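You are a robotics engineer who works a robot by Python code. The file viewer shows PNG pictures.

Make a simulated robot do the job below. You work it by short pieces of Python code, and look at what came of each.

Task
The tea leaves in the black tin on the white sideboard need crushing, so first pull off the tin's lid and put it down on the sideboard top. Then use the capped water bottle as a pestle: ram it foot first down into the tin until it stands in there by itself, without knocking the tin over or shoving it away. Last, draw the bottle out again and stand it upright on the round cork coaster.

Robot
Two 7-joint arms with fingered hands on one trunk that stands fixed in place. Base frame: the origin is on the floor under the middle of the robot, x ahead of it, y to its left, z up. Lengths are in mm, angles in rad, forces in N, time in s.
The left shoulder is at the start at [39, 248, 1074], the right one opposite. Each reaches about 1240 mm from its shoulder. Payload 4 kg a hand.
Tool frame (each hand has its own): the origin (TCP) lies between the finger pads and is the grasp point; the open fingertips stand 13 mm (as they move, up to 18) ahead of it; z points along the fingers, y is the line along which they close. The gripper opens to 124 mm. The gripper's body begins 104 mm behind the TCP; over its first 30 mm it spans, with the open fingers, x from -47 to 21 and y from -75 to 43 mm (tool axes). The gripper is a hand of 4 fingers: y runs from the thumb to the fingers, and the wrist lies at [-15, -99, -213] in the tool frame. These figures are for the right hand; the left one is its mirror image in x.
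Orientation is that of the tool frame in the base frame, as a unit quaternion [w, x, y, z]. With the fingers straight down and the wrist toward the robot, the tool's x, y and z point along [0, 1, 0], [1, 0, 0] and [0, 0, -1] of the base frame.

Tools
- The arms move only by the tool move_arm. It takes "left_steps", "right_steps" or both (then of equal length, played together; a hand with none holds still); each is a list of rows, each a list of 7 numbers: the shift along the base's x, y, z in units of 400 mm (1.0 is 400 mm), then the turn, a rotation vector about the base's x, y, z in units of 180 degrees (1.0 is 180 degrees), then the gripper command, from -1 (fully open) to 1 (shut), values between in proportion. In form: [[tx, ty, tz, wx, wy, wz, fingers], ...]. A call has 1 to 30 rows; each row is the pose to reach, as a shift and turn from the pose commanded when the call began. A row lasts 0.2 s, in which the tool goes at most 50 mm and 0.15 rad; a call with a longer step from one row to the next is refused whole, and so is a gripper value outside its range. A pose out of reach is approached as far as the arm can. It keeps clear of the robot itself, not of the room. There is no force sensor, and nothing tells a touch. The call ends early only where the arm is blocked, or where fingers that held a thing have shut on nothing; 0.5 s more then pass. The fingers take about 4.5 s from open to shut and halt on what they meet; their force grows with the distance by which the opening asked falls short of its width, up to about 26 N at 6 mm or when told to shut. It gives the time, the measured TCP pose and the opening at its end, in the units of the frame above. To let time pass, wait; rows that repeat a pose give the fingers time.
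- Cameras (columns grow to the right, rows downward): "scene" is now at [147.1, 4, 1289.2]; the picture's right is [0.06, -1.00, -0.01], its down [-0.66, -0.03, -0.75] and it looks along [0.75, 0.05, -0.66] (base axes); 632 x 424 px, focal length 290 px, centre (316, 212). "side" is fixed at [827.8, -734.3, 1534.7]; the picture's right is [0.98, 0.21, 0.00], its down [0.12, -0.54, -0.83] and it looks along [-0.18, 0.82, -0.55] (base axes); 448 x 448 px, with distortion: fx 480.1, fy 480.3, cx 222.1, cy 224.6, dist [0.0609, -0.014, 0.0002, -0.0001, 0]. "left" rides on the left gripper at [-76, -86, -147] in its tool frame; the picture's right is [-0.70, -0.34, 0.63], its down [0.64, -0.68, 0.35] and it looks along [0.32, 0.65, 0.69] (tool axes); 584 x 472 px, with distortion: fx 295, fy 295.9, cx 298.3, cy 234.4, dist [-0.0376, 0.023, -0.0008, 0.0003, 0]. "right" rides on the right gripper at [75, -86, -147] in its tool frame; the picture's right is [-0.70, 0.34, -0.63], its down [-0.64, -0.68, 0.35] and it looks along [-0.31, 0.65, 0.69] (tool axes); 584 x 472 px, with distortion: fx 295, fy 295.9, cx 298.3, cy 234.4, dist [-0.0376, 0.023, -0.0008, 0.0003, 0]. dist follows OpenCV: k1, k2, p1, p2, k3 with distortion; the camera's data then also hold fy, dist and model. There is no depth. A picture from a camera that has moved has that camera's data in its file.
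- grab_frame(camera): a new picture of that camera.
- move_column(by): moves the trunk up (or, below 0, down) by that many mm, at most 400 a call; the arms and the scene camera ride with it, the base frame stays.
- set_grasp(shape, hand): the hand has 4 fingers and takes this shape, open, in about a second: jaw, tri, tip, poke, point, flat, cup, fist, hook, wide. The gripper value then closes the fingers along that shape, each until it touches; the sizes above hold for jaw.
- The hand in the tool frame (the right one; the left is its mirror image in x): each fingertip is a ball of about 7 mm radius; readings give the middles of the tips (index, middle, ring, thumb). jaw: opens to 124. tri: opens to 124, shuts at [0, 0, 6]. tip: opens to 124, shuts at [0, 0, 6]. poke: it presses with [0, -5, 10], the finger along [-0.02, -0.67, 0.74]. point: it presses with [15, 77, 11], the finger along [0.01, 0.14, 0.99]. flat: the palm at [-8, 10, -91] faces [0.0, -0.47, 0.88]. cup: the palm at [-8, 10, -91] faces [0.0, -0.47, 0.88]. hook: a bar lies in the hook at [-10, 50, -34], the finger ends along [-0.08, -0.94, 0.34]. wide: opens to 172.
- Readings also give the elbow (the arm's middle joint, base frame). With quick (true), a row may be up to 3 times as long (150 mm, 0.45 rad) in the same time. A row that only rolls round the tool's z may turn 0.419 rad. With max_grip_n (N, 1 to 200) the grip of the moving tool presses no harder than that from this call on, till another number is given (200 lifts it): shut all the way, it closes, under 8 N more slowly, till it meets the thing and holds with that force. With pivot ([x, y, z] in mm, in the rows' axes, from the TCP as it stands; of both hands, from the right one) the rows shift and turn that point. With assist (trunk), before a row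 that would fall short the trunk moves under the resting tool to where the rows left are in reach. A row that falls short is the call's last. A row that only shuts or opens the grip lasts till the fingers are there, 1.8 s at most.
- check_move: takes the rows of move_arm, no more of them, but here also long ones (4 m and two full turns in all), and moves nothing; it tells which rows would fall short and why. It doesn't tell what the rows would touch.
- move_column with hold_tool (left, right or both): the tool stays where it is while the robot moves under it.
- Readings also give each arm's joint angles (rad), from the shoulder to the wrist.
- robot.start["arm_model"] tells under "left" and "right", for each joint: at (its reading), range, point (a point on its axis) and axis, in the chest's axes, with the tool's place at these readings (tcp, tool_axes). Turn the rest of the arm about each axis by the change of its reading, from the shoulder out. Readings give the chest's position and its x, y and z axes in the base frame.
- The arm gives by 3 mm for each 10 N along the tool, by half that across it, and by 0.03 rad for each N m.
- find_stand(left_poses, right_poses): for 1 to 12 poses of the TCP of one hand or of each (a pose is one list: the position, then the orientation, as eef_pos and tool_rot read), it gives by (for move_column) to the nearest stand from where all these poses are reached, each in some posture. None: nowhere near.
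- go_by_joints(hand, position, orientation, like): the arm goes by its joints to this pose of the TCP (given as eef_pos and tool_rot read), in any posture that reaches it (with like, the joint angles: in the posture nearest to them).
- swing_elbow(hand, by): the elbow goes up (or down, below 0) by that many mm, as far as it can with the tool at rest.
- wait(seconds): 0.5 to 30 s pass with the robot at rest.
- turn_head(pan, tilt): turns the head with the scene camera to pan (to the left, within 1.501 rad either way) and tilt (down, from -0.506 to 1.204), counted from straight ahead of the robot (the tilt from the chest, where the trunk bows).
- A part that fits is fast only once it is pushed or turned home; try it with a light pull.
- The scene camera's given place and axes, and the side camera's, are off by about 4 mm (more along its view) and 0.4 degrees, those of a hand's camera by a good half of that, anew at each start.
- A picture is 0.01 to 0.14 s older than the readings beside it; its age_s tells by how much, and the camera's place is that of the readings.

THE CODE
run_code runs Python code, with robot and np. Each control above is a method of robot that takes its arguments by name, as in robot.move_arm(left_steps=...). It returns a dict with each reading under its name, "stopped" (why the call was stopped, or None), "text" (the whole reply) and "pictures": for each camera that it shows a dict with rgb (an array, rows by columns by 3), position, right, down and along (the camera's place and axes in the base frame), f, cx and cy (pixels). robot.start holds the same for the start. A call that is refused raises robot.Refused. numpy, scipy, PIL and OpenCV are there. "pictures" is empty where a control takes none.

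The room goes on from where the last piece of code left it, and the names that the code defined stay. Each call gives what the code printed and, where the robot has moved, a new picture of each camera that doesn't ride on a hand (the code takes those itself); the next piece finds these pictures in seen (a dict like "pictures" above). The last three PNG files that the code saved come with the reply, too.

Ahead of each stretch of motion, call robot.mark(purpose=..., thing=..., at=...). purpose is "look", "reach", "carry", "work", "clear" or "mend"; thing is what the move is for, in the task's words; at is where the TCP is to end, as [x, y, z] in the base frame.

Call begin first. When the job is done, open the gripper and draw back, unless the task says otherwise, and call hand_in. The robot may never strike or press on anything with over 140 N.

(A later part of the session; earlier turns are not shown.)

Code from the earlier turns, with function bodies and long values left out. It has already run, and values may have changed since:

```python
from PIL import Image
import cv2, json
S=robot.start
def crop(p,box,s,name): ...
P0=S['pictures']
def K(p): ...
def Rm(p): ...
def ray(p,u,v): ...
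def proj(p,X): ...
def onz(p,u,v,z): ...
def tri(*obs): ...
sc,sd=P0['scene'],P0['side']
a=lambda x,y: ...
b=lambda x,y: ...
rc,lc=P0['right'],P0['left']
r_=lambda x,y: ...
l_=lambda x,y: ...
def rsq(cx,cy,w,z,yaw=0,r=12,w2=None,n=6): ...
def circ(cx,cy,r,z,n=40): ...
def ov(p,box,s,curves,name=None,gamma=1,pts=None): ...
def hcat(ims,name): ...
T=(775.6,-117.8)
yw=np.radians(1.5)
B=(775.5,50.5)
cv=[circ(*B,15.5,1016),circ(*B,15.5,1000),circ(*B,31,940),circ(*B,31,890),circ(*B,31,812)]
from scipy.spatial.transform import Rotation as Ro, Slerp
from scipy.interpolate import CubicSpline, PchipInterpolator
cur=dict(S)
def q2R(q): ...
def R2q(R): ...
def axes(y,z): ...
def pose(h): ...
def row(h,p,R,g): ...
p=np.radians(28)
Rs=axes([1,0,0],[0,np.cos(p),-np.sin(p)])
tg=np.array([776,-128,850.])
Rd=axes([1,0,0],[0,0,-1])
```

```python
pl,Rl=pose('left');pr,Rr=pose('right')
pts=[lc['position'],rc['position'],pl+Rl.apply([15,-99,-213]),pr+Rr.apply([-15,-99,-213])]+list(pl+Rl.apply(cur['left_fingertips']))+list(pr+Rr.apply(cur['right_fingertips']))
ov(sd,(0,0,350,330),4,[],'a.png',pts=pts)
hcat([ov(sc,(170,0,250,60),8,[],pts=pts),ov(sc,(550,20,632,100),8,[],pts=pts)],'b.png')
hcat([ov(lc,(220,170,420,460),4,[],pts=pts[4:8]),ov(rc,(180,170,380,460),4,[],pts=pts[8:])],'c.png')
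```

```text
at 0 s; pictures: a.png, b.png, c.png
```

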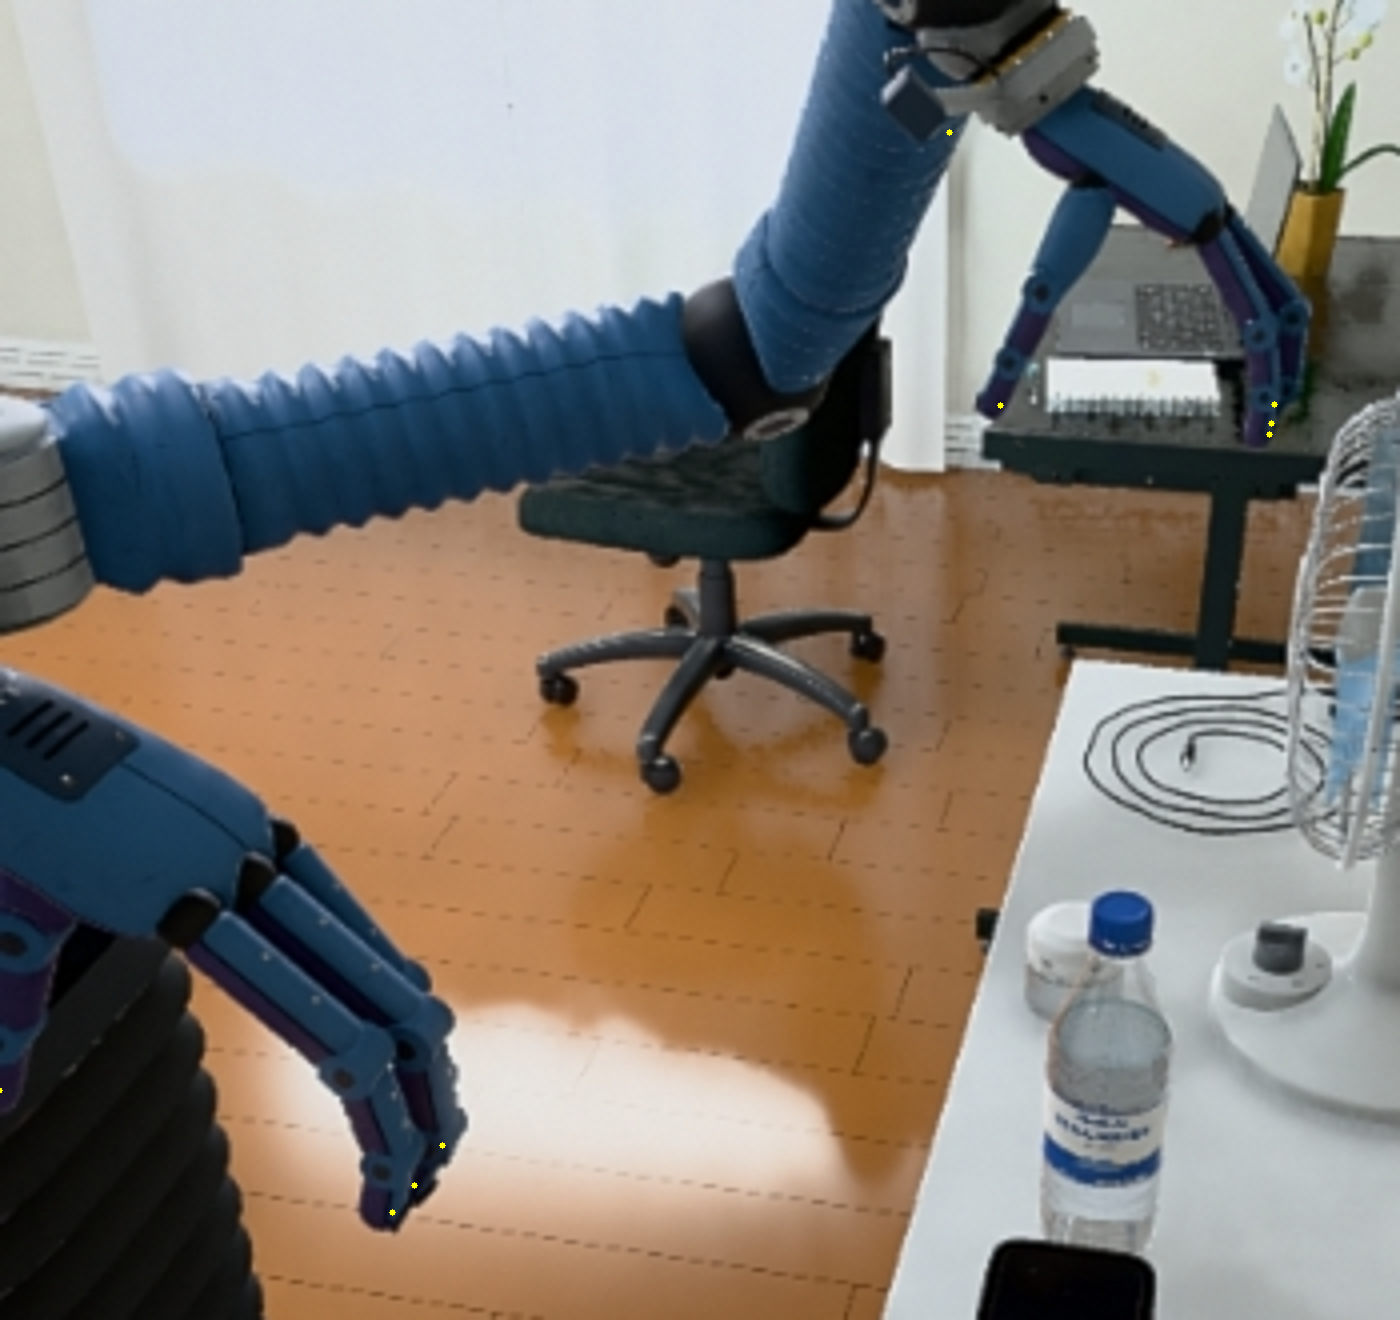

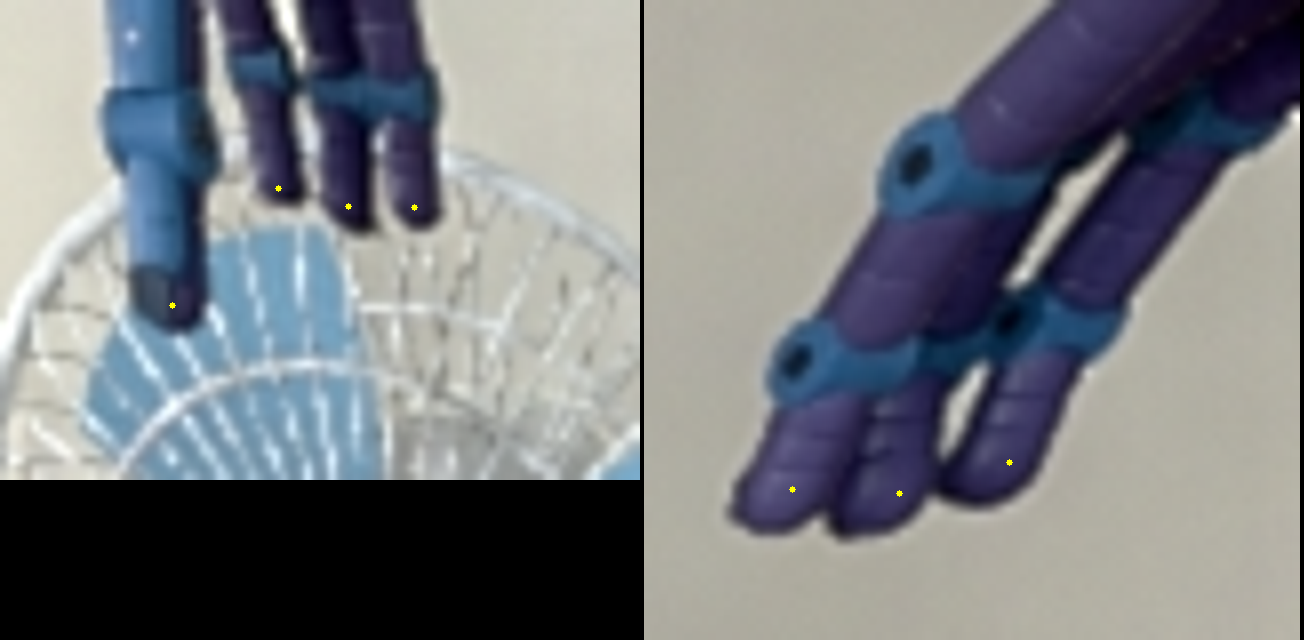

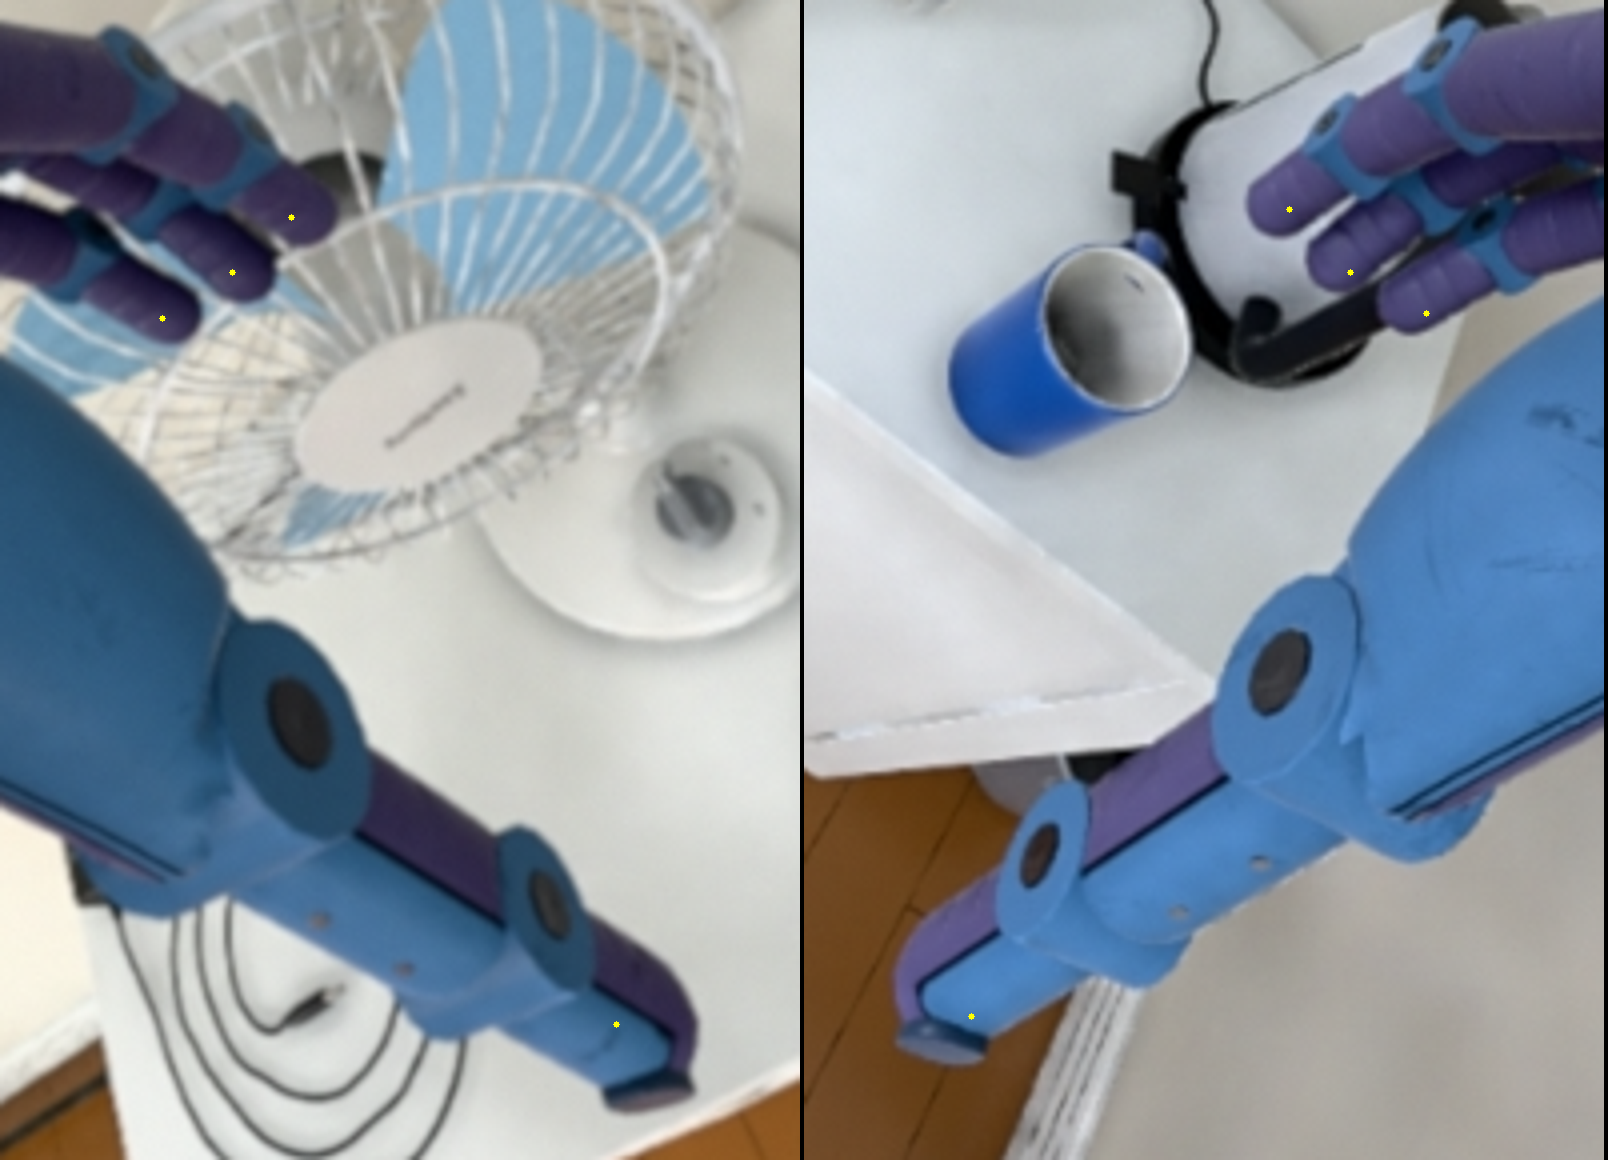

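```python
G=lambda w: float(np.clip(1-2*w/124,-1,1))
grip={'left':-1.,'right':-1.}
cmd={h:pose(h) for h in('left','right')}
def upd(r,show=True):
    cur.update({k:v for k,v in r.items() if k not in('pictures','text')})
    if show:
        print('stopped',r['stopped'],'t',r.get('t'))
        for h in('left','right'): print(h,cur[h+'_eef_pos'],cur[h+'_tool_rot'],cur[h+'_grip_width'],cur[h+'_fingertips'],cur[h+'_joint angles'])
    return r
def path(h,wps,n,R1=None,g=None,rot_end=1.,g_end=.7):
    p0,R0=cmd[h]; P=np.array([p0]+[np.array(w,float) for w in wps])
    d=np.r_[0,np.cumsum(np.linalg.norm(np.diff(P,axis=0),axis=1)+1e-6)]
    f=PchipInterpolator(d,P); u=np.linspace(0,d[-1],400); Q=f(u)
    L=np.r_[0,np.cumsum(np.linalg.norm(np.diff(Q,axis=0),axis=1)+1e-9)]
    t=np.arange(1,n+1)/n; s=.35*t+.65*(.5-.5*np.cos(np.pi*t))
    R1=R0 if R1 is None else R1; rv=(R1*R0.inv()).as_rotvec(); g=grip[h] if g is None else g
    rows=[]
    for ti,si in zip(t,s):
        q=f(np.interp(si*L[-1],L,u))
        rows.append([*((q-p0)/400),*(rv*min(1,si/rot_end)/np.pi),grip[h]+(g-grip[h])*min(1,ti/g_end)])
    return [[float(x) for x in r] for r in rows]
def go(left=None,right=None,**kw):
    a={}
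    if left: a['left_steps']=left
    if right: a['right_steps']=right
    r=robot.move_arm(**a,**kw); upd(r)
    for h,rows in(('left',left),('right',right)):
        if rows:
            e=np.array(rows[-1]);p0,R0=cmd[h];grip[h]=float(e[6])
            cmd[h]=(p0+e[:3]*400,Ro.from_rotvec(e[3:6]*np.pi)*R0) if not r['stopped'] else pose(h)
    if r['stopped']: print(r['text'])
    return r
def pic(c): return robot.grab_frame(camera=c)['pictures'][c]
Lr=path('left',[[752,100,1172],[770,-60,1100],[776,-118,1015]],14,Rd,G(104))
Rr_=path('right',[[690,-235,1050],[776,-168,935]],14,Rs,G(104))
print(robot.check_move(left_steps=Lr,right_steps=Rr_)['text'])
```

```text
every row is in reach
left fingertips at the last pose, as now bent (base frame): [[844.0, -126.0, 1012.0], [844.0, -109.0, 1012.0], [845.0, -92.0, 1017.0], [706.0, -118.0, 1016.0]]
right fingertips at the last pose, as now bent (base frame): [[844.0, -159.0, 942.0], [844.0, -167.0, 927.0], [845.0, -180.0, 914.0], [706.0, -166.0, 936.0]]
at 0 s; pictures: scene, side
```

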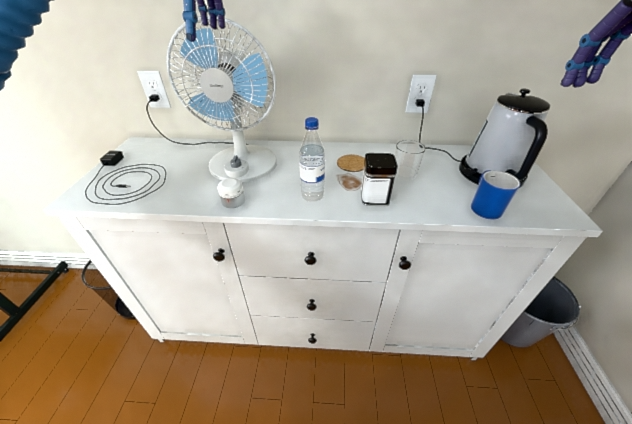

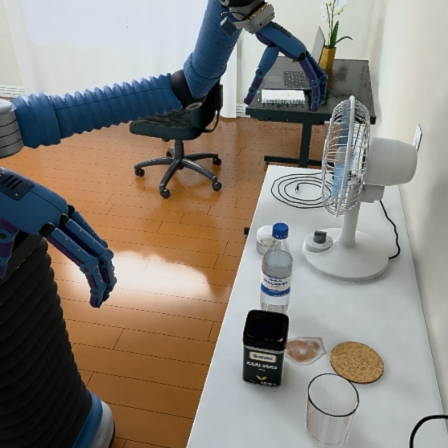

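```python
robot.mark(purpose='reach',thing="black tin and its lid",at=[776,-118,1015])
upd(robot.set_grasp(shape='tri',hand='left'))
Lr=path('left',[[752,100,1172],[770,-60,1100],[776,-118,1015]],14,Rd,G(104))
go(Lr,Rr_)
P1={c:pic(c) for c in('left','right','scene','side')}
T=(776,-118);yw=np.radians(1)
cv=[rsq(*T,72,915,yw),rsq(*T,72,898,yw),rsq(*T,69,801,yw)]
ov(P1['left'],(0,0,584,472),2,cv,'l.png');ov(P1['right'],(0,0,584,472),2,cv,'r.png')
```

```text
stopped None t 0.9
left [747.3, 238.6, 1197.1] [-0.001, 0.707, 0.708, -0.001] 124.1 [[-8.3, 69.4, 5.6], [9.2, 69.4, 4.6], [23.4, -11.0, -63.8], [-0.8, -69.7, 1.6]] [1.737, 0.717, -0.883, 1.763, 1.148, -1.876, 0.82]
right [534.3, -339.6, 1160.4] [-0.003, 0.707, 0.707, -0.001] 123.8 [[8.5, 69.7, 5.1], [-9.6, 68.9, 5.3], [-26.3, 70.2, 0.3], [0.0, -69.1, 0.8]] [1.499, 1.031, -0.52, 2.232, 1.396, -2.014, 0.941]
stopped None t 5.0
left [773.0, -117.5, 1017.8] [-0.001, 0.707, 0.708, -0.001] 103.2 [[-8.9, 58.6, 5.1], [8.9, 57.9, 5.5], [24.3, -9.0, -67.5], [0.1, -60.4, 4.0]] [1.714, 0.248, -1.248, 1.639, 0.948, -1.723, 1.239]
right [774.8, -168.2, 933.8] [-0.363, 0.607, 0.606, 0.364] 103.8 [[8.4, 57.7, 5.2], [-9.0, 58.1, 5.1], [-25.4, 60.2, 0.2], [0.2, -59.8, 4.4]] [0.963, 0.88, -0.658, 1.897, 1.379, -0.787, 1.084]
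at 5 s; pictures: scene, side, l.png, r.png
```

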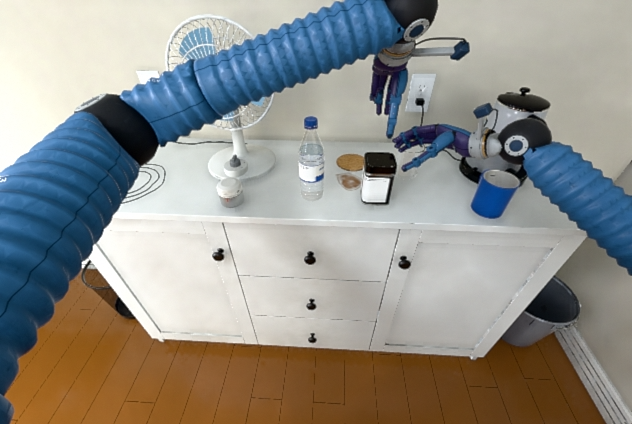

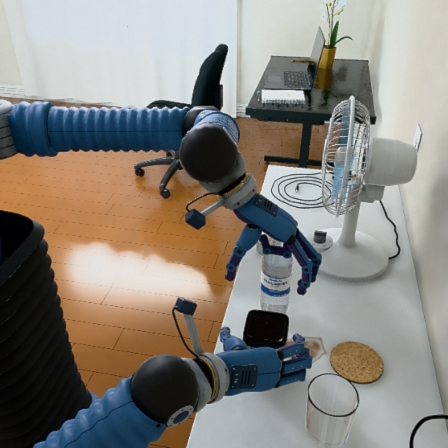

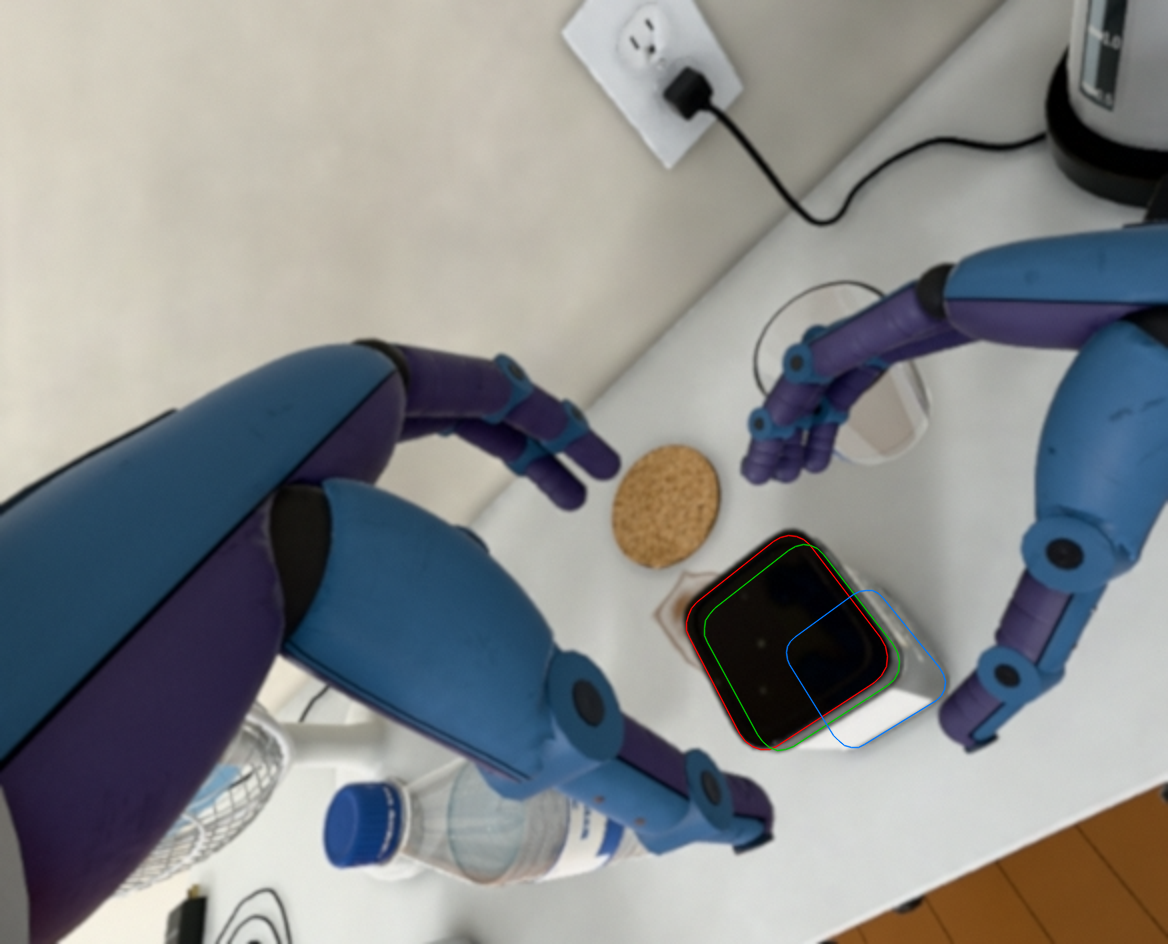

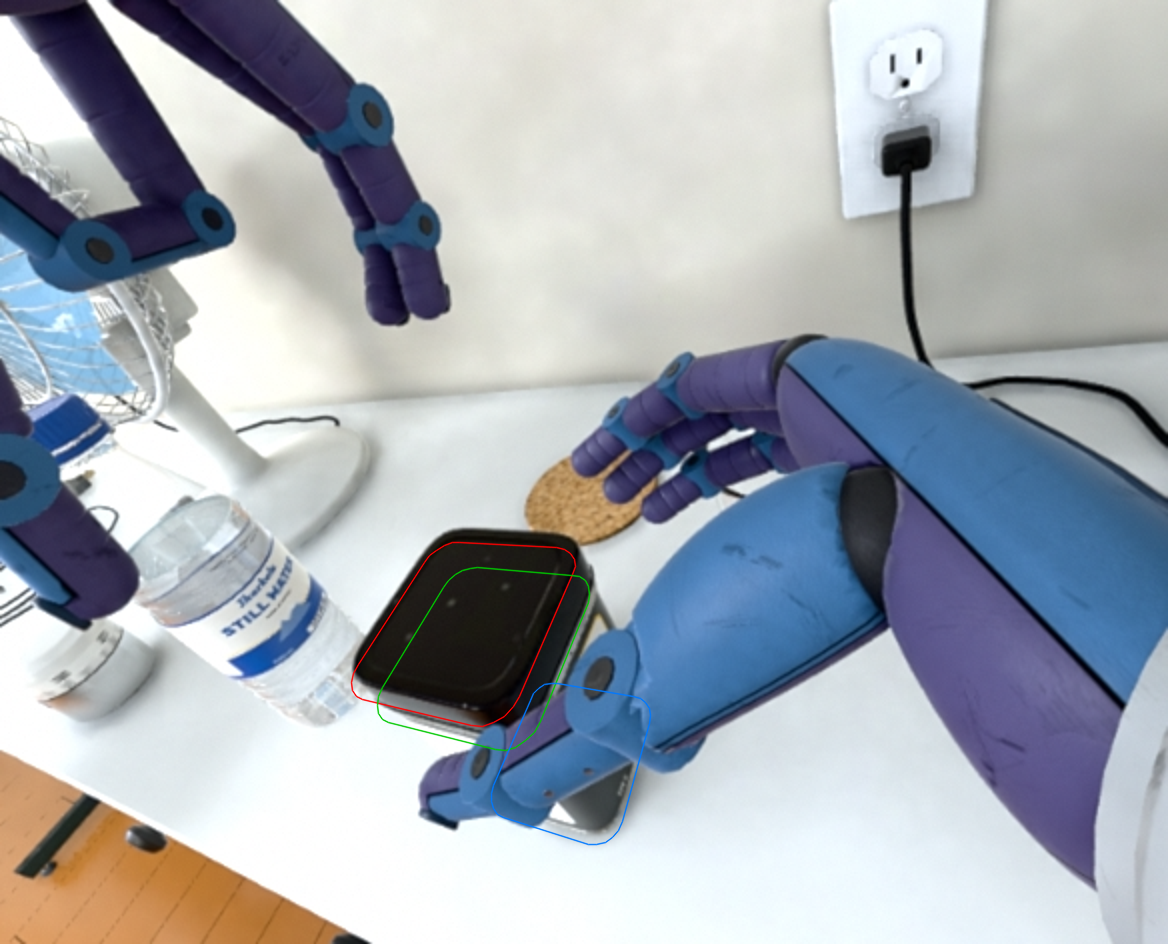

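```python
r=robot.grab_frame(camera='left');print(r['text'][:900]);print(r['pictures']['left']['position'],P1['left']['position'],P1['right']['position'],P1['scene']['position'])
ov(P1['left'],(295,210,490,390),6,[],'l.png',gamma=.55);ov(P1['right'],(165,215,345,425),6,[],'r.png',gamma=.55)
```

```text
taken
[ 687.1 -192.2 1165.7] [ 687.1 -192.2 1165.7] [ 689.8 -261.4 1070.4] [ 148.6    1.7 1288.1]
at 5 s; pictures: l.png, r.png
```

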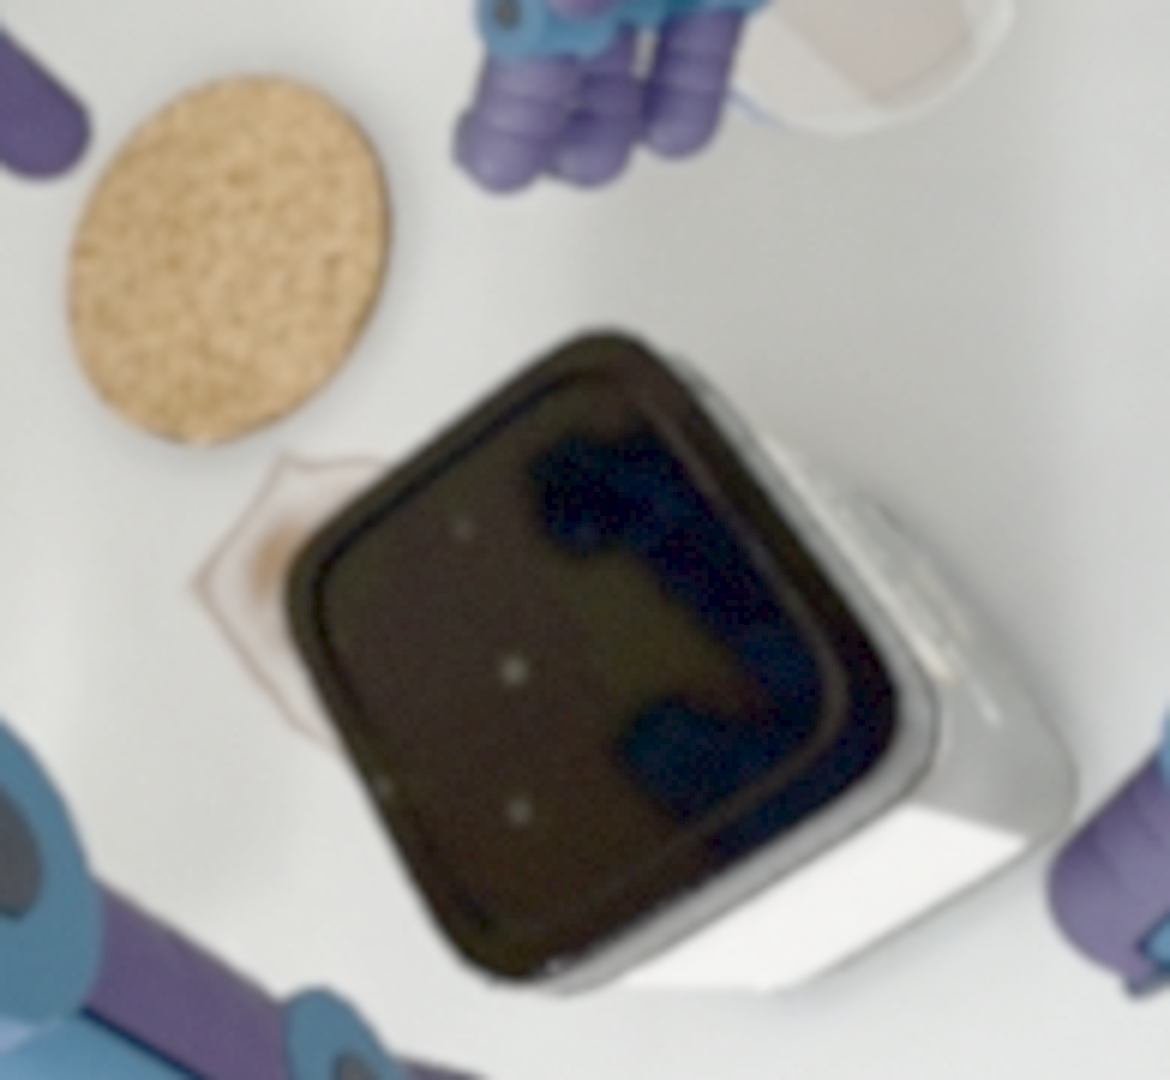

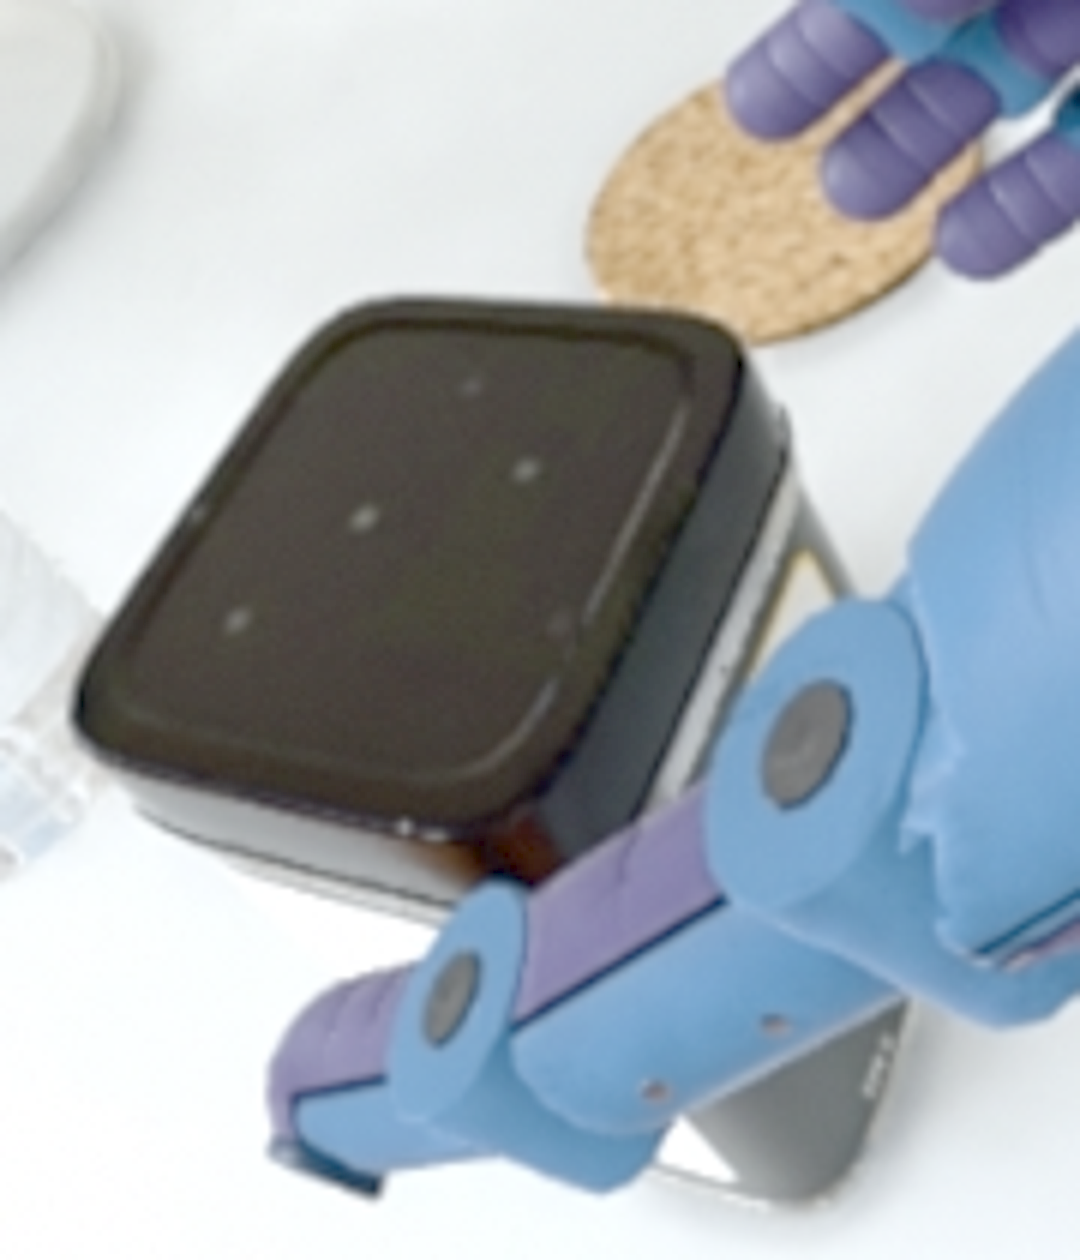

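```python
from scipy.optimize import least_squares
def tag(P):
    for c,p in P.items(): p['cam']=c
    return P
tag(P0);tag(P1)
def tips(h): p,R=pose(h); return p+R.apply(cur[h+'_fingertips'])
tips0={h:np.array(S[h+'_eef_pos'])+q2R(S[h+'_tool_rot']).apply(S[h+'_fingertips']) for h in('left','right')}
tips1={h:tips(h) for h in('left','right')}
def V(p,x0,y0,s): return lambda x,y:(p,x0+x/s-.5,y0+y/s-.5)
def corr(p,d):
    q=dict(p);R=Rm(p);q['position']=p['position']+R.T@d[:3];R2=Ro.from_rotvec(d[3:]).as_matrix()@R
    q['right'],q['down'],q['along']=R2;return q
l1=V(P1['left'],295,210,6);r1=V(P1['right'],165,215,6);L1=V(P1['left'],0,0,2);R1_=V(P1['right'],0,0,2)
r0=V(rc,80,60,8);sd0=V(sd,232,300,12);sc0=V(sc,352,145,16)
free={'s1':[l1(513,669),r1(365,517),r0(467,396),sc0(413,246)],
's2':[l1(519,811),r1(236,620),r0(358,391)],
's3':[l1(461,527),r1(472,386),r0(565,370)],
's4':[l1(585,535),r1(526,469),r0(590,456),sc0(540,214)],
's5':[l1(383,787),r1(197,512),r0(333,290)],
'st1':[l1(194,585),b(507,640),r0(293,213),a(397,527),l_(1123,328)],
'st2':[l1(282,460),b(530,713)],
'cap':[a(223,143),b(303,85),l_(1135,384)],
'sockBL':[L1(669,167),R1_(845,219),r_(552,191)],
'sockBR':[L1(743,91),R1_(974,196),r_(592,238)]}
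known=[(V(sc,170,0,8)(416,207),tips0['left'][0]),(V(sc,170,0,8)(353,208),tips0['left'][1]),(V(sc,170,0,8)(174,298),tips0['left'][3]),
(V(sc,550,20,8)(783-644,493),tips0['right'][0]),(V(sc,550,20,8)(878-644,497),tips0['right'][1]),
(l1(504,145),tips1['right'][0]),(l1(587,143),tips1['right'][1]),(R1_(427,297),tips1['left'][0]),(R1_(387,303),tips1['left'][1])]
curves={'top':[l1(*q) for q in[(607,330),(500,385),(400,458),(310,545),(286,610),(340,745),(430,920),(500,983),(650,912),(800,818),(897,710),(810,555),(700,405)]]+
 [r1(*q) for q in[(410,296),(560,300),(690,313),(743,365),(690,510),(600,700),(520,815),(300,808),(150,770),(73,710),(150,560),(270,385),(330,320)]]+
 [r0(*q) for q in[(445,225),(330,262),(215,350),(560,290),(700,405),(750,485)]]+[sd0(*q) for q in[(270,118),(450,135),(620,162),(683,230),(665,420),(165,250)]]+[sc0(*q) for q in[(300,135),(560,137),(215,190),(665,160),(710,290)]],
'bot':[l1(*q) for q in[(938,715),(850,840),(700,930),(570,993),(840,560),(690,375)]]+[r1(*q) for q in[(160,825),(300,867),(440,905),(650,790),(720,610),(785,445)]]+[sc0(400,470),sc0(600,472),sd0(300,570),sd0(520,600)],
'foot':[l1(1076,785),l1(1040,845),l1(900,925),l1(790,985),r1(680,1180),r1(790,1205),r1(860,1150),sc0(300,958),sc0(520,960),sd0(250,1010),sd0(500,1045),r0(390,930),r0(230,825)],
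'coaster':[l1(*q) for q in[(255,73),(150,118),(80,230),(68,310),(110,405),(200,443),(310,385),(380,270),(383,180),(335,100)]]+[r1(*q) for q in[(586,240),(620,165),(700,90),(610,300),(770,338),(870,305),(930,255)]]+
 [b(*q) for q in[(550,740),(655,655),(770,700),(818,785),(720,862),(600,820)]]+[a(*q) for q in[(400,440),(505,380),(505,497),(440,395),(570,392)]]+[r0(*q) for q in[(448,180),(550,95),(750,180),(845,340),(760,425)]]+[l_(*q) for q in[(1005,295),(1100,229),(1158,272),(1060,335)]]}
cams=['scene','side','left','right']
def dcurve(q,uv):
    A=q;Bq=np.roll(q,-1,0);d=Bq-A;t=np.clip(((uv-A)*d).sum(1)/((d*d).sum(1)+1e-12),0,1);e=uv-(A+t[:,None]*d);n=np.linalg.norm(e,axis=1);i=n.argmin()
    return n[i]*np.sign(d[i,0]*e[i,1]-d[i,1]*e[i,0])
def geo(g):
    x,y,yw,w,rr,zt,zb,wb,z0,cx,cy,cr,cz=g
    return {'top':rsq(x,y,w,zt,yw,rr),'bot':rsq(x,y,w+.5,zb,yw,rr),'foot':rsq(x,y,wb,z0,yw,rr-1),'coaster':circ(cx,cy,cr,cz)}
names=list(free)
def res(v):
    D=dict(zip(cams,v[:24].reshape(4,6)));g=v[24:37];X=dict(zip(names,v[37:].reshape(-1,3)));out=[];cache={}
    def C(p):
        if id(p) not in cache: cache[id(p)]=corr(p,D[p['cam']])
        return cache[id(p)]
    for c in cams:
        s=1 if c in('scene','side') else .6
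        out+=list(D[c]/(s*np.array([2.5,2.5,4,.004,.004,.004])))
    for n in names:
        for p,u,w in free[n]: out+=list((proj(C(p),X[n])[0]-[u,w])/.6)
    for (p,u,w),Y in known: out+=list((proj(C(p),Y)[0]-[u,w])/(.5+1.8*p['f']/np.linalg.norm(Y-p['position'])))
    for n,c in geo(g).items():
        pc={}
        for p,u,w in curves[n]:
            if id(p) not in pc: pc[id(p)]=proj(C(p),c)
            out.append(dcurve(pc[id(p)],np.array([u,w]))/.8)
    out+=[(X['st1'][2]-g[8])/.7,(X['st2'][2]-g[8])/.7,(g[12]-g[8]-4.5)/1.5,(g[3]-g[7]-1.5)/1.5]
    return np.array(out)
v0=np.r_[np.zeros(24),[776,-118,.02,72,12,915,898,70,801,947,-63,48,805],np.concatenate([tri(*free[n])[0] for n in names])]
sol=least_squares(res,v0,x_scale='jac',loss='soft_l1');v=sol.x
np.set_printoptions(suppress=True,precision=3,linewidth=160)
print(np.sqrt((res(v)**2).mean()));print(v[:24].reshape(4,6));print(v[24:37]);print(dict(zip(names,v[37:].reshape(-1,3).round(1))))
print(np.sqrt(np.diag(np.linalg.inv(sol.jac.T@sol.jac)))[24:37])
DC=dict(zip(cams,v[:24].reshape(4,6)))
```

```text
2.8847555891090906
[[ 0.461  1.001 -1.038 -0.002 -0.003  0.002]
 [ 0.867  0.232  0.716 -0.001 -0.002 -0.002]
 [ 0.398 -0.482  1.036  0.001  0.    -0.002]
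 [ 1.265  2.434 -5.305 -0.001  0.     0.   ]]
[ 777.439 -118.924    0.007   74.373   13.907  916.404  899.924   72.201  803.622  948.578  -64.138   49.6    806.257]
{'s1': array([ 777.5, -111.8,  916.8]), 's2': array([ 760.5, -102.2,  917.3]), 's3': array([ 799.4, -116.4,  916.9]), 's4': array([ 787.2, -131.8,  917. ]), 's5': array([774. , -85.6, 917.9]), 'st1': array([879.2, -16.5, 803.9]), 'st2': array([891.3, -52. , 803.5]), 'cap': array([ 777.9,   49.7, 1016.5]), 'sockBL': array([1092.6, -233. ,  912.8]), 'sockBR': array([1092.8, -302.8,  911.5])}
[1.224 0.774 0.009 0.535 0.803 1.038 1.236 0.957 1.562 1.552 0.984 0.323 1.223]
at 5 s; pictures: none, as the robot has not moved
```

```python
X=dict(zip(names,v[37:].reshape(-1,3)))
for n in names: print(n,[(p['cam'],(proj(corr(p,DC[p['cam']]),X[n])[0]-[u,w]).round(1)) for p,u,w in free[n]])
for (p,u,w),Y in known: print(p['cam'],(proj(corr(p,DC[p['cam']]),Y)[0]-[u,w]).round(1))
for n,c in geo(v[24:37]).items(): print(n,[(p['cam'][:2],round(float(dcurve(proj(corr(p,DC[p['cam']]),c),np.array([u,w]))),1)) for p,u,w in curves[n]])
```

```text
s1 [('left', array([-0.1,  0. ])), ('right', array([0.1, 0.1])), ('right', array([-0.1, -0.1])), ('scene', array([ 0.3, -0. ]))]
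s2 [('left', array([0., 0.])), ('right', array([0., 0.])), ('right', array([ 0. , -0.1]))]
s3 [('left', array([0.2, 0. ])), ('right', array([ 0.1, -0.1])), ('right', array([-0.1, -0.3]))]
s4 [('left', array([ 0.1, -0.1])), ('right', array([0. , 0.1])), ('right', array([-0.1, -0.3])), ('scene', array([0.1, 0.1]))]
s5 [('left', array([-0. , -0.1])), ('right', array([-0. ,  0.2])), ('right', array([ 0.1, -0.1]))]
st1 [('left', array([ 0.3, -0. ])), ('side', array([-0.9, -0.2])), ('right', array([1. , 0.5])), ('scene', array([ 0.7, -0.4])), ('left', array([-13.4,  21.2]))]
st2 [('left', array([ 0.2, -0.1])), ('side', array([ 0.1, -0.4]))]
cap [('scene', array([ 0.2, -0.3])), ('side', array([0.3, 0. ])), ('left', array([0.1, 0.2]))]
sockBL [('left', array([-0.3,  0.9])), ('right', array([ 0.6, -0.7])), ('right', array([-0.5,  0.5]))]
sockBR [('left', array([ 0.1, -1. ])), ('right', array([-0.3,  0.3])), ('right', array([-0., -0.]))]
scene [-0.7  0.3]
scene [-1.1  0. ]
scene [-0.8  0.9]
scene [-1.2  0.5]
scene [0.2 0.5]
left [ 0.9 -0.1]
left [ 1.3 -0.2]
right [2.8 1.1]
right [3.2 2.7]
top [('le', 0.0), ('le', -0.3), ('le', 0.4), ('le', -1.3), ('le', -0.8), ('le', -0.1), ('le', -0.1), ('le', -0.2), ('le', -1.1), ('le', -0.8), ('le', 0.1), ('le', -0.5), ('le', -0.0), ('ri', 0.2), ('ri', 0.8), ('ri', 0.0), ('ri', 0.3), ('ri', 0.8), ('ri', 0.3), ('ri', 0.5), ('ri', -0.5), ('ri', -0.9), ('ri', -0.3), ('ri', 0.4), ('ri', 0.1), ('ri', 0.2), ('ri', -0.5), ('ri', 0.8), ('ri', -0.5), ('ri', -0.1), ('ri', 1.2), ('ri', 0.4), ('si', -0.2), ('si', 0.3), ('si', 0.3), ('si', 0.1), ('si', 0.4), ('si', 0.5), ('sc', -0.6), ('sc', -0.4), ('sc', -0.2), ('sc', -0.2), ('sc', -0.5)]
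bot [('le', 0.4), ('le', 1.7), ('le', 1.0), ('le', 0.6), ('le', -0.1), ('le', -0.6), ('ri', 0.0), ('ri', 0.2), ('ri', 0.6), ('ri', -0.0), ('ri', -0.9), ('ri', -0.1), ('sc', -0.2), ('sc', -0.3), ('si', 0.0), ('si', -0.4)]
foot [('le', -0.1), ('le', 0.2), ('le', -0.5), ('le', 0.2), ('ri', 0.5), ('ri', -0.4), ('ri', -1.5), ('sc', -0.2), ('sc', -0.4), ('si', 0.8), ('si', 0.1), ('ri', 0.5), ('ri', 0.7)]
coaster [('le', 0.3), ('le', 0.0), ('le', -0.5), ('le', -0.2), ('le', -0.5), ('le', 0.1), ('le', -1.0), ('le', -0.3), ('le', -0.0), ('le', 0.1), ('ri', 0.6), ('ri', -0.3), ('ri', 0.2), ('ri', -0.0), ('ri', 0.4), ('ri', 1.2), ('ri', 0.6), ('si', 0.2), ('si', 0.5), ('si', -0.2), ('si', -0.3), ('si', -0.3), ('si', -0.3), ('sc', -0.2), ('sc', 0.3), ('sc', 0.0), ('sc', -0.5), ('sc', 0.4), ('ri', -0.0), ('ri', 0.2), ('ri', -0.3), ('ri', 0.2), ('ri', 0.2), ('le', 0.3), ('le', -0.0), ('le', -0.9), ('le', 0.2)]
at 5 s; pictures: none, as the robot has not moved
```

```python
free['st1']=free['st1'][:4]
sol=least_squares(res,v,x_scale='jac',loss='soft_l1');v=sol.x;DC=dict(zip(cams,v[:24].reshape(4,6)));print(v[24:37]);print(v[:24].reshape(4,6))
def snap(*cs):
    P={}
    for c in cs:
        p=pic(c);p['cam']=c;q=corr(p,DC[c]);q['raw']=p;P[c]=q
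    return P
def off(h): return cmd[h][0]-pose(h)[0]
robot.mark(purpose='reach',thing="black tin (to steady it)",at=[778,-124,850])
go(path('left',[np.array([778.5,-119,945])+off('left')],7,None,G(94)),path('right',[[779,-146,882],np.array([778.3,-124,850])+off('right')],7,None,G(92),g_end=1))
P2=snap('left','right')
g=geo(v[24:37]);cv=[g['top'],g['bot'],g['foot']]
ov(P2['left'],(0,0,584,472),2,cv,'l.png',pts=np.r_[tips('left'),tips('right')]);ov(P2['right'],(0,0,584,472),2,cv,'r.png',pts=np.r_[tips('left'),tips('right')])
print(tips('left'),tips('right'))
```

```text
[ 777.686 -118.677    0.007   74.664   13.886  915.759  899.176   72.196  801.661  948.903  -64.212   49.682  805.861]
[[ 0.541  1.001 -1.512 -0.001 -0.002  0.001]
 [ 0.776  0.215 -0.127 -0.    -0.003 -0.001]
 [ 0.029 -0.519  0.597  0.    -0.001 -0.002]
 [ 1.579  2.43  -5.661 -0.001  0.     0.001]]
stopped None t 6.9
left [780.0, -118.4, 944.4] [-0.001, 0.707, 0.707, -0.001] 93.1 [[-8.1, 54.4, 5.1], [9.4, 54.0, 5.2], [24.3, -9.0, -67.5], [-0.6, -54.9, 4.6]] [1.635, 0.262, -1.3, 1.656, 0.878, -1.66, 1.265]
right [776.9, -125.4, 853.1] [-0.363, 0.607, 0.606, 0.364] 92.3 [[7.9, 52.9, 5.2], [-8.7, 53.2, 5.4], [-24.5, 53.9, -0.4], [-0.5, -53.8, 3.9]] [0.876, 0.81, -0.705, 1.881, 1.255, -0.709, 1.089]
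[[ 834.385 -126.5    939.146]
 [ 833.985 -109.     939.047]
 [ 771.191  -94.1   1011.925]
 [ 725.087 -119.     939.955]] [[ 829.814 -117.192  857.641]
 [ 830.106 -124.843  842.908]
 [ 830.787 -137.408  831.708]
 [ 723.107 -122.092  850.794]]
at 7 s; pictures: scene, side, l.png, r.png
```

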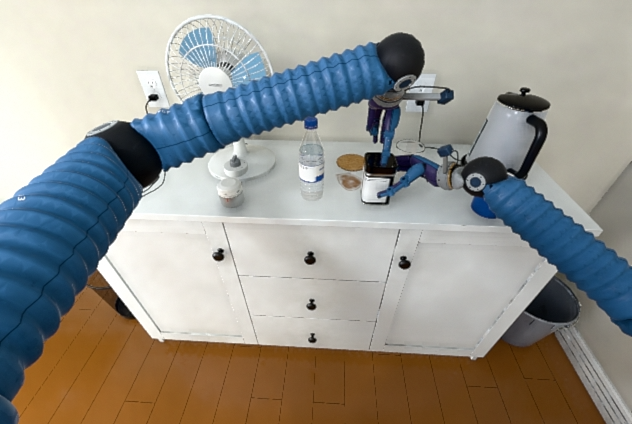

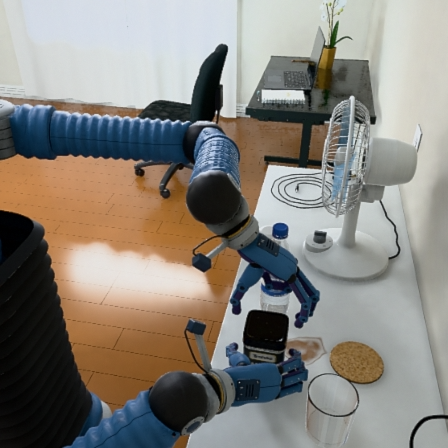

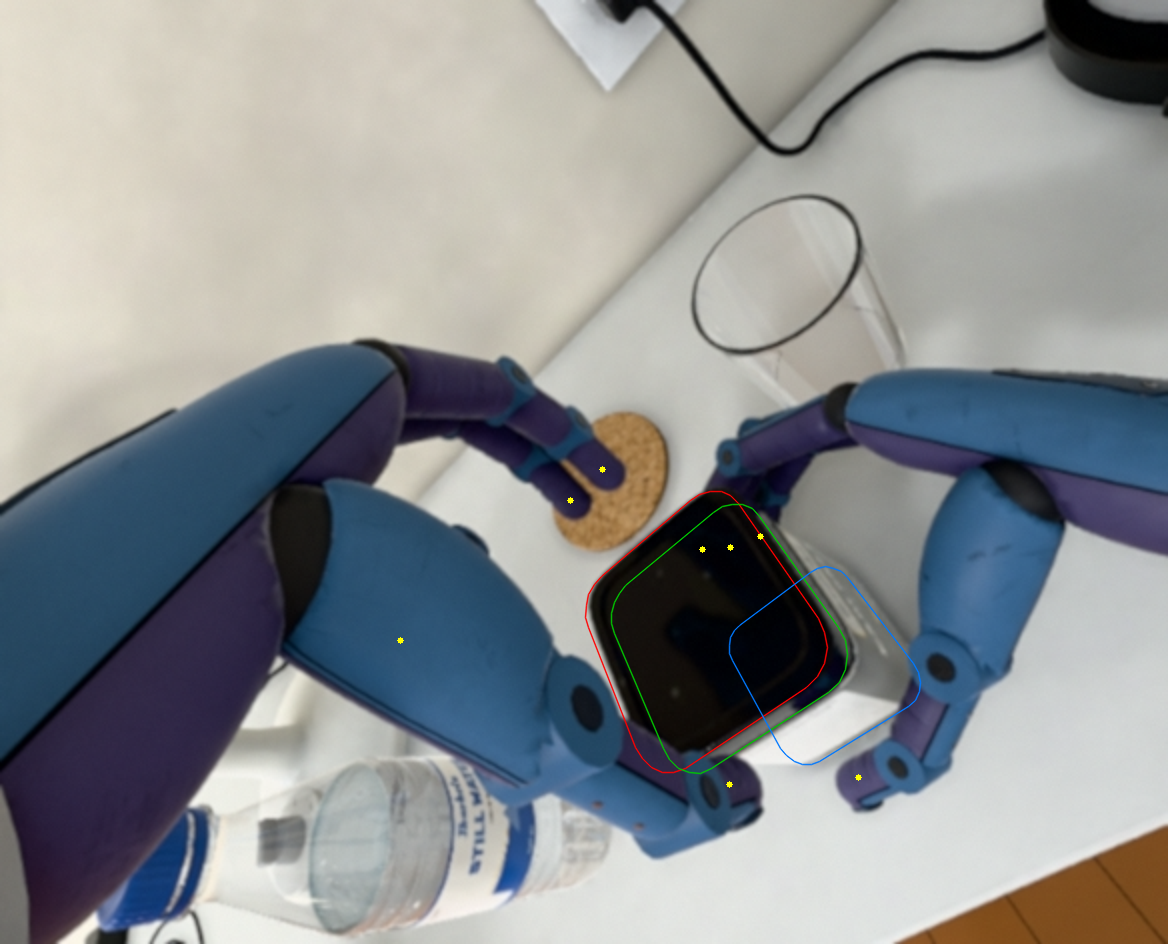

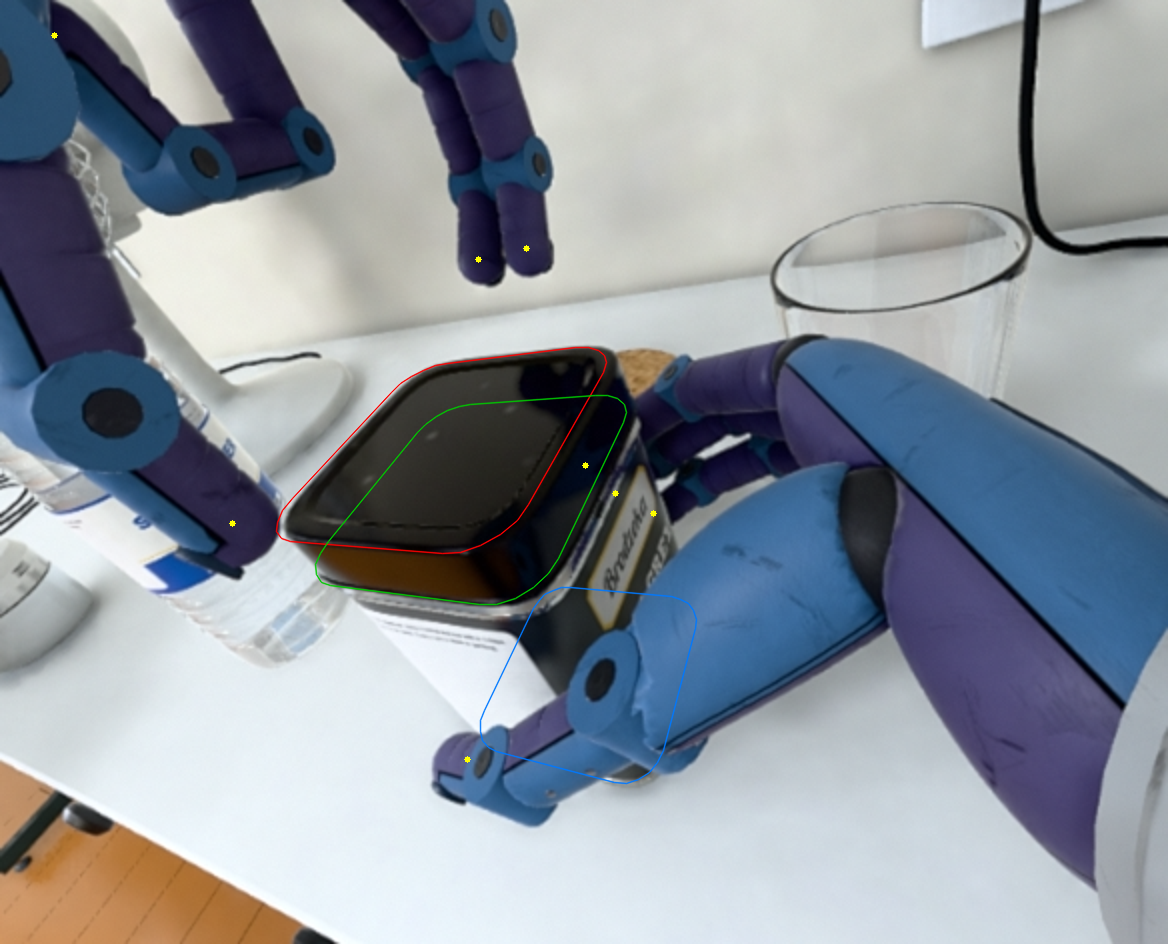

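```python
def hold(g,n=1): return [[0,0,0,0,0,0,float(g)]]*n
robot.mark(purpose='reach',thing="tin's lid",at=[778,-119,913])
go(path('left',[[780.2,-120,910.8]],4,None,G(88),g_end=1)+hold(G(62)),[[0,0,0,0,0,0,G(w)] for w in(85,78,70,60,60)])
P3=snap('left','right')
ov(P3['left'],(0,0,584,472),2,cv,'l.png',pts=np.r_[tips('left'),tips('right')]);ov(P3['right'],(0,0,584,472),2,cv,'r.png',pts=np.r_[tips('left'),tips('right')])
print(tips('left'),tips('right'))
```

```text
stopped None t 8.4
left [782.4, -117.4, 944.4] [-0.001, 0.707, 0.708, -0.001] 72.7 [[-9.1, 42.5, 5.1], [9.2, 42.2, 5.4], [24.3, -9.0, -67.5], [0.5, -44.7, 5.1]] [1.639, 0.26, -1.3, 1.651, 0.88, -1.658, 1.262]
right [776.1, -125.7, 853.7] [-0.363, 0.606, 0.606, 0.366] 85.0 [[7.9, 46.5, 5.3], [-9.2, 48.3, 5.5], [-25.9, 47.5, -0.4], [-0.3, -44.3, 8.6]] [0.876, 0.81, -0.705, 1.881, 1.253, -0.707, 1.087]
[[ 824.898 -126.44   939.18 ]
 [ 824.572 -108.14   938.881]
 [ 773.557  -93.113 1011.925]
 [ 737.685 -116.963  939.426]] [[ 822.602 -117.417  858.364]
 [ 824.44  -125.259  843.171]
 [ 823.655 -138.296  831.181]
 [ 731.832 -118.147  849.244]]
at 9 s; pictures: scene, side, l.png, r.png
```

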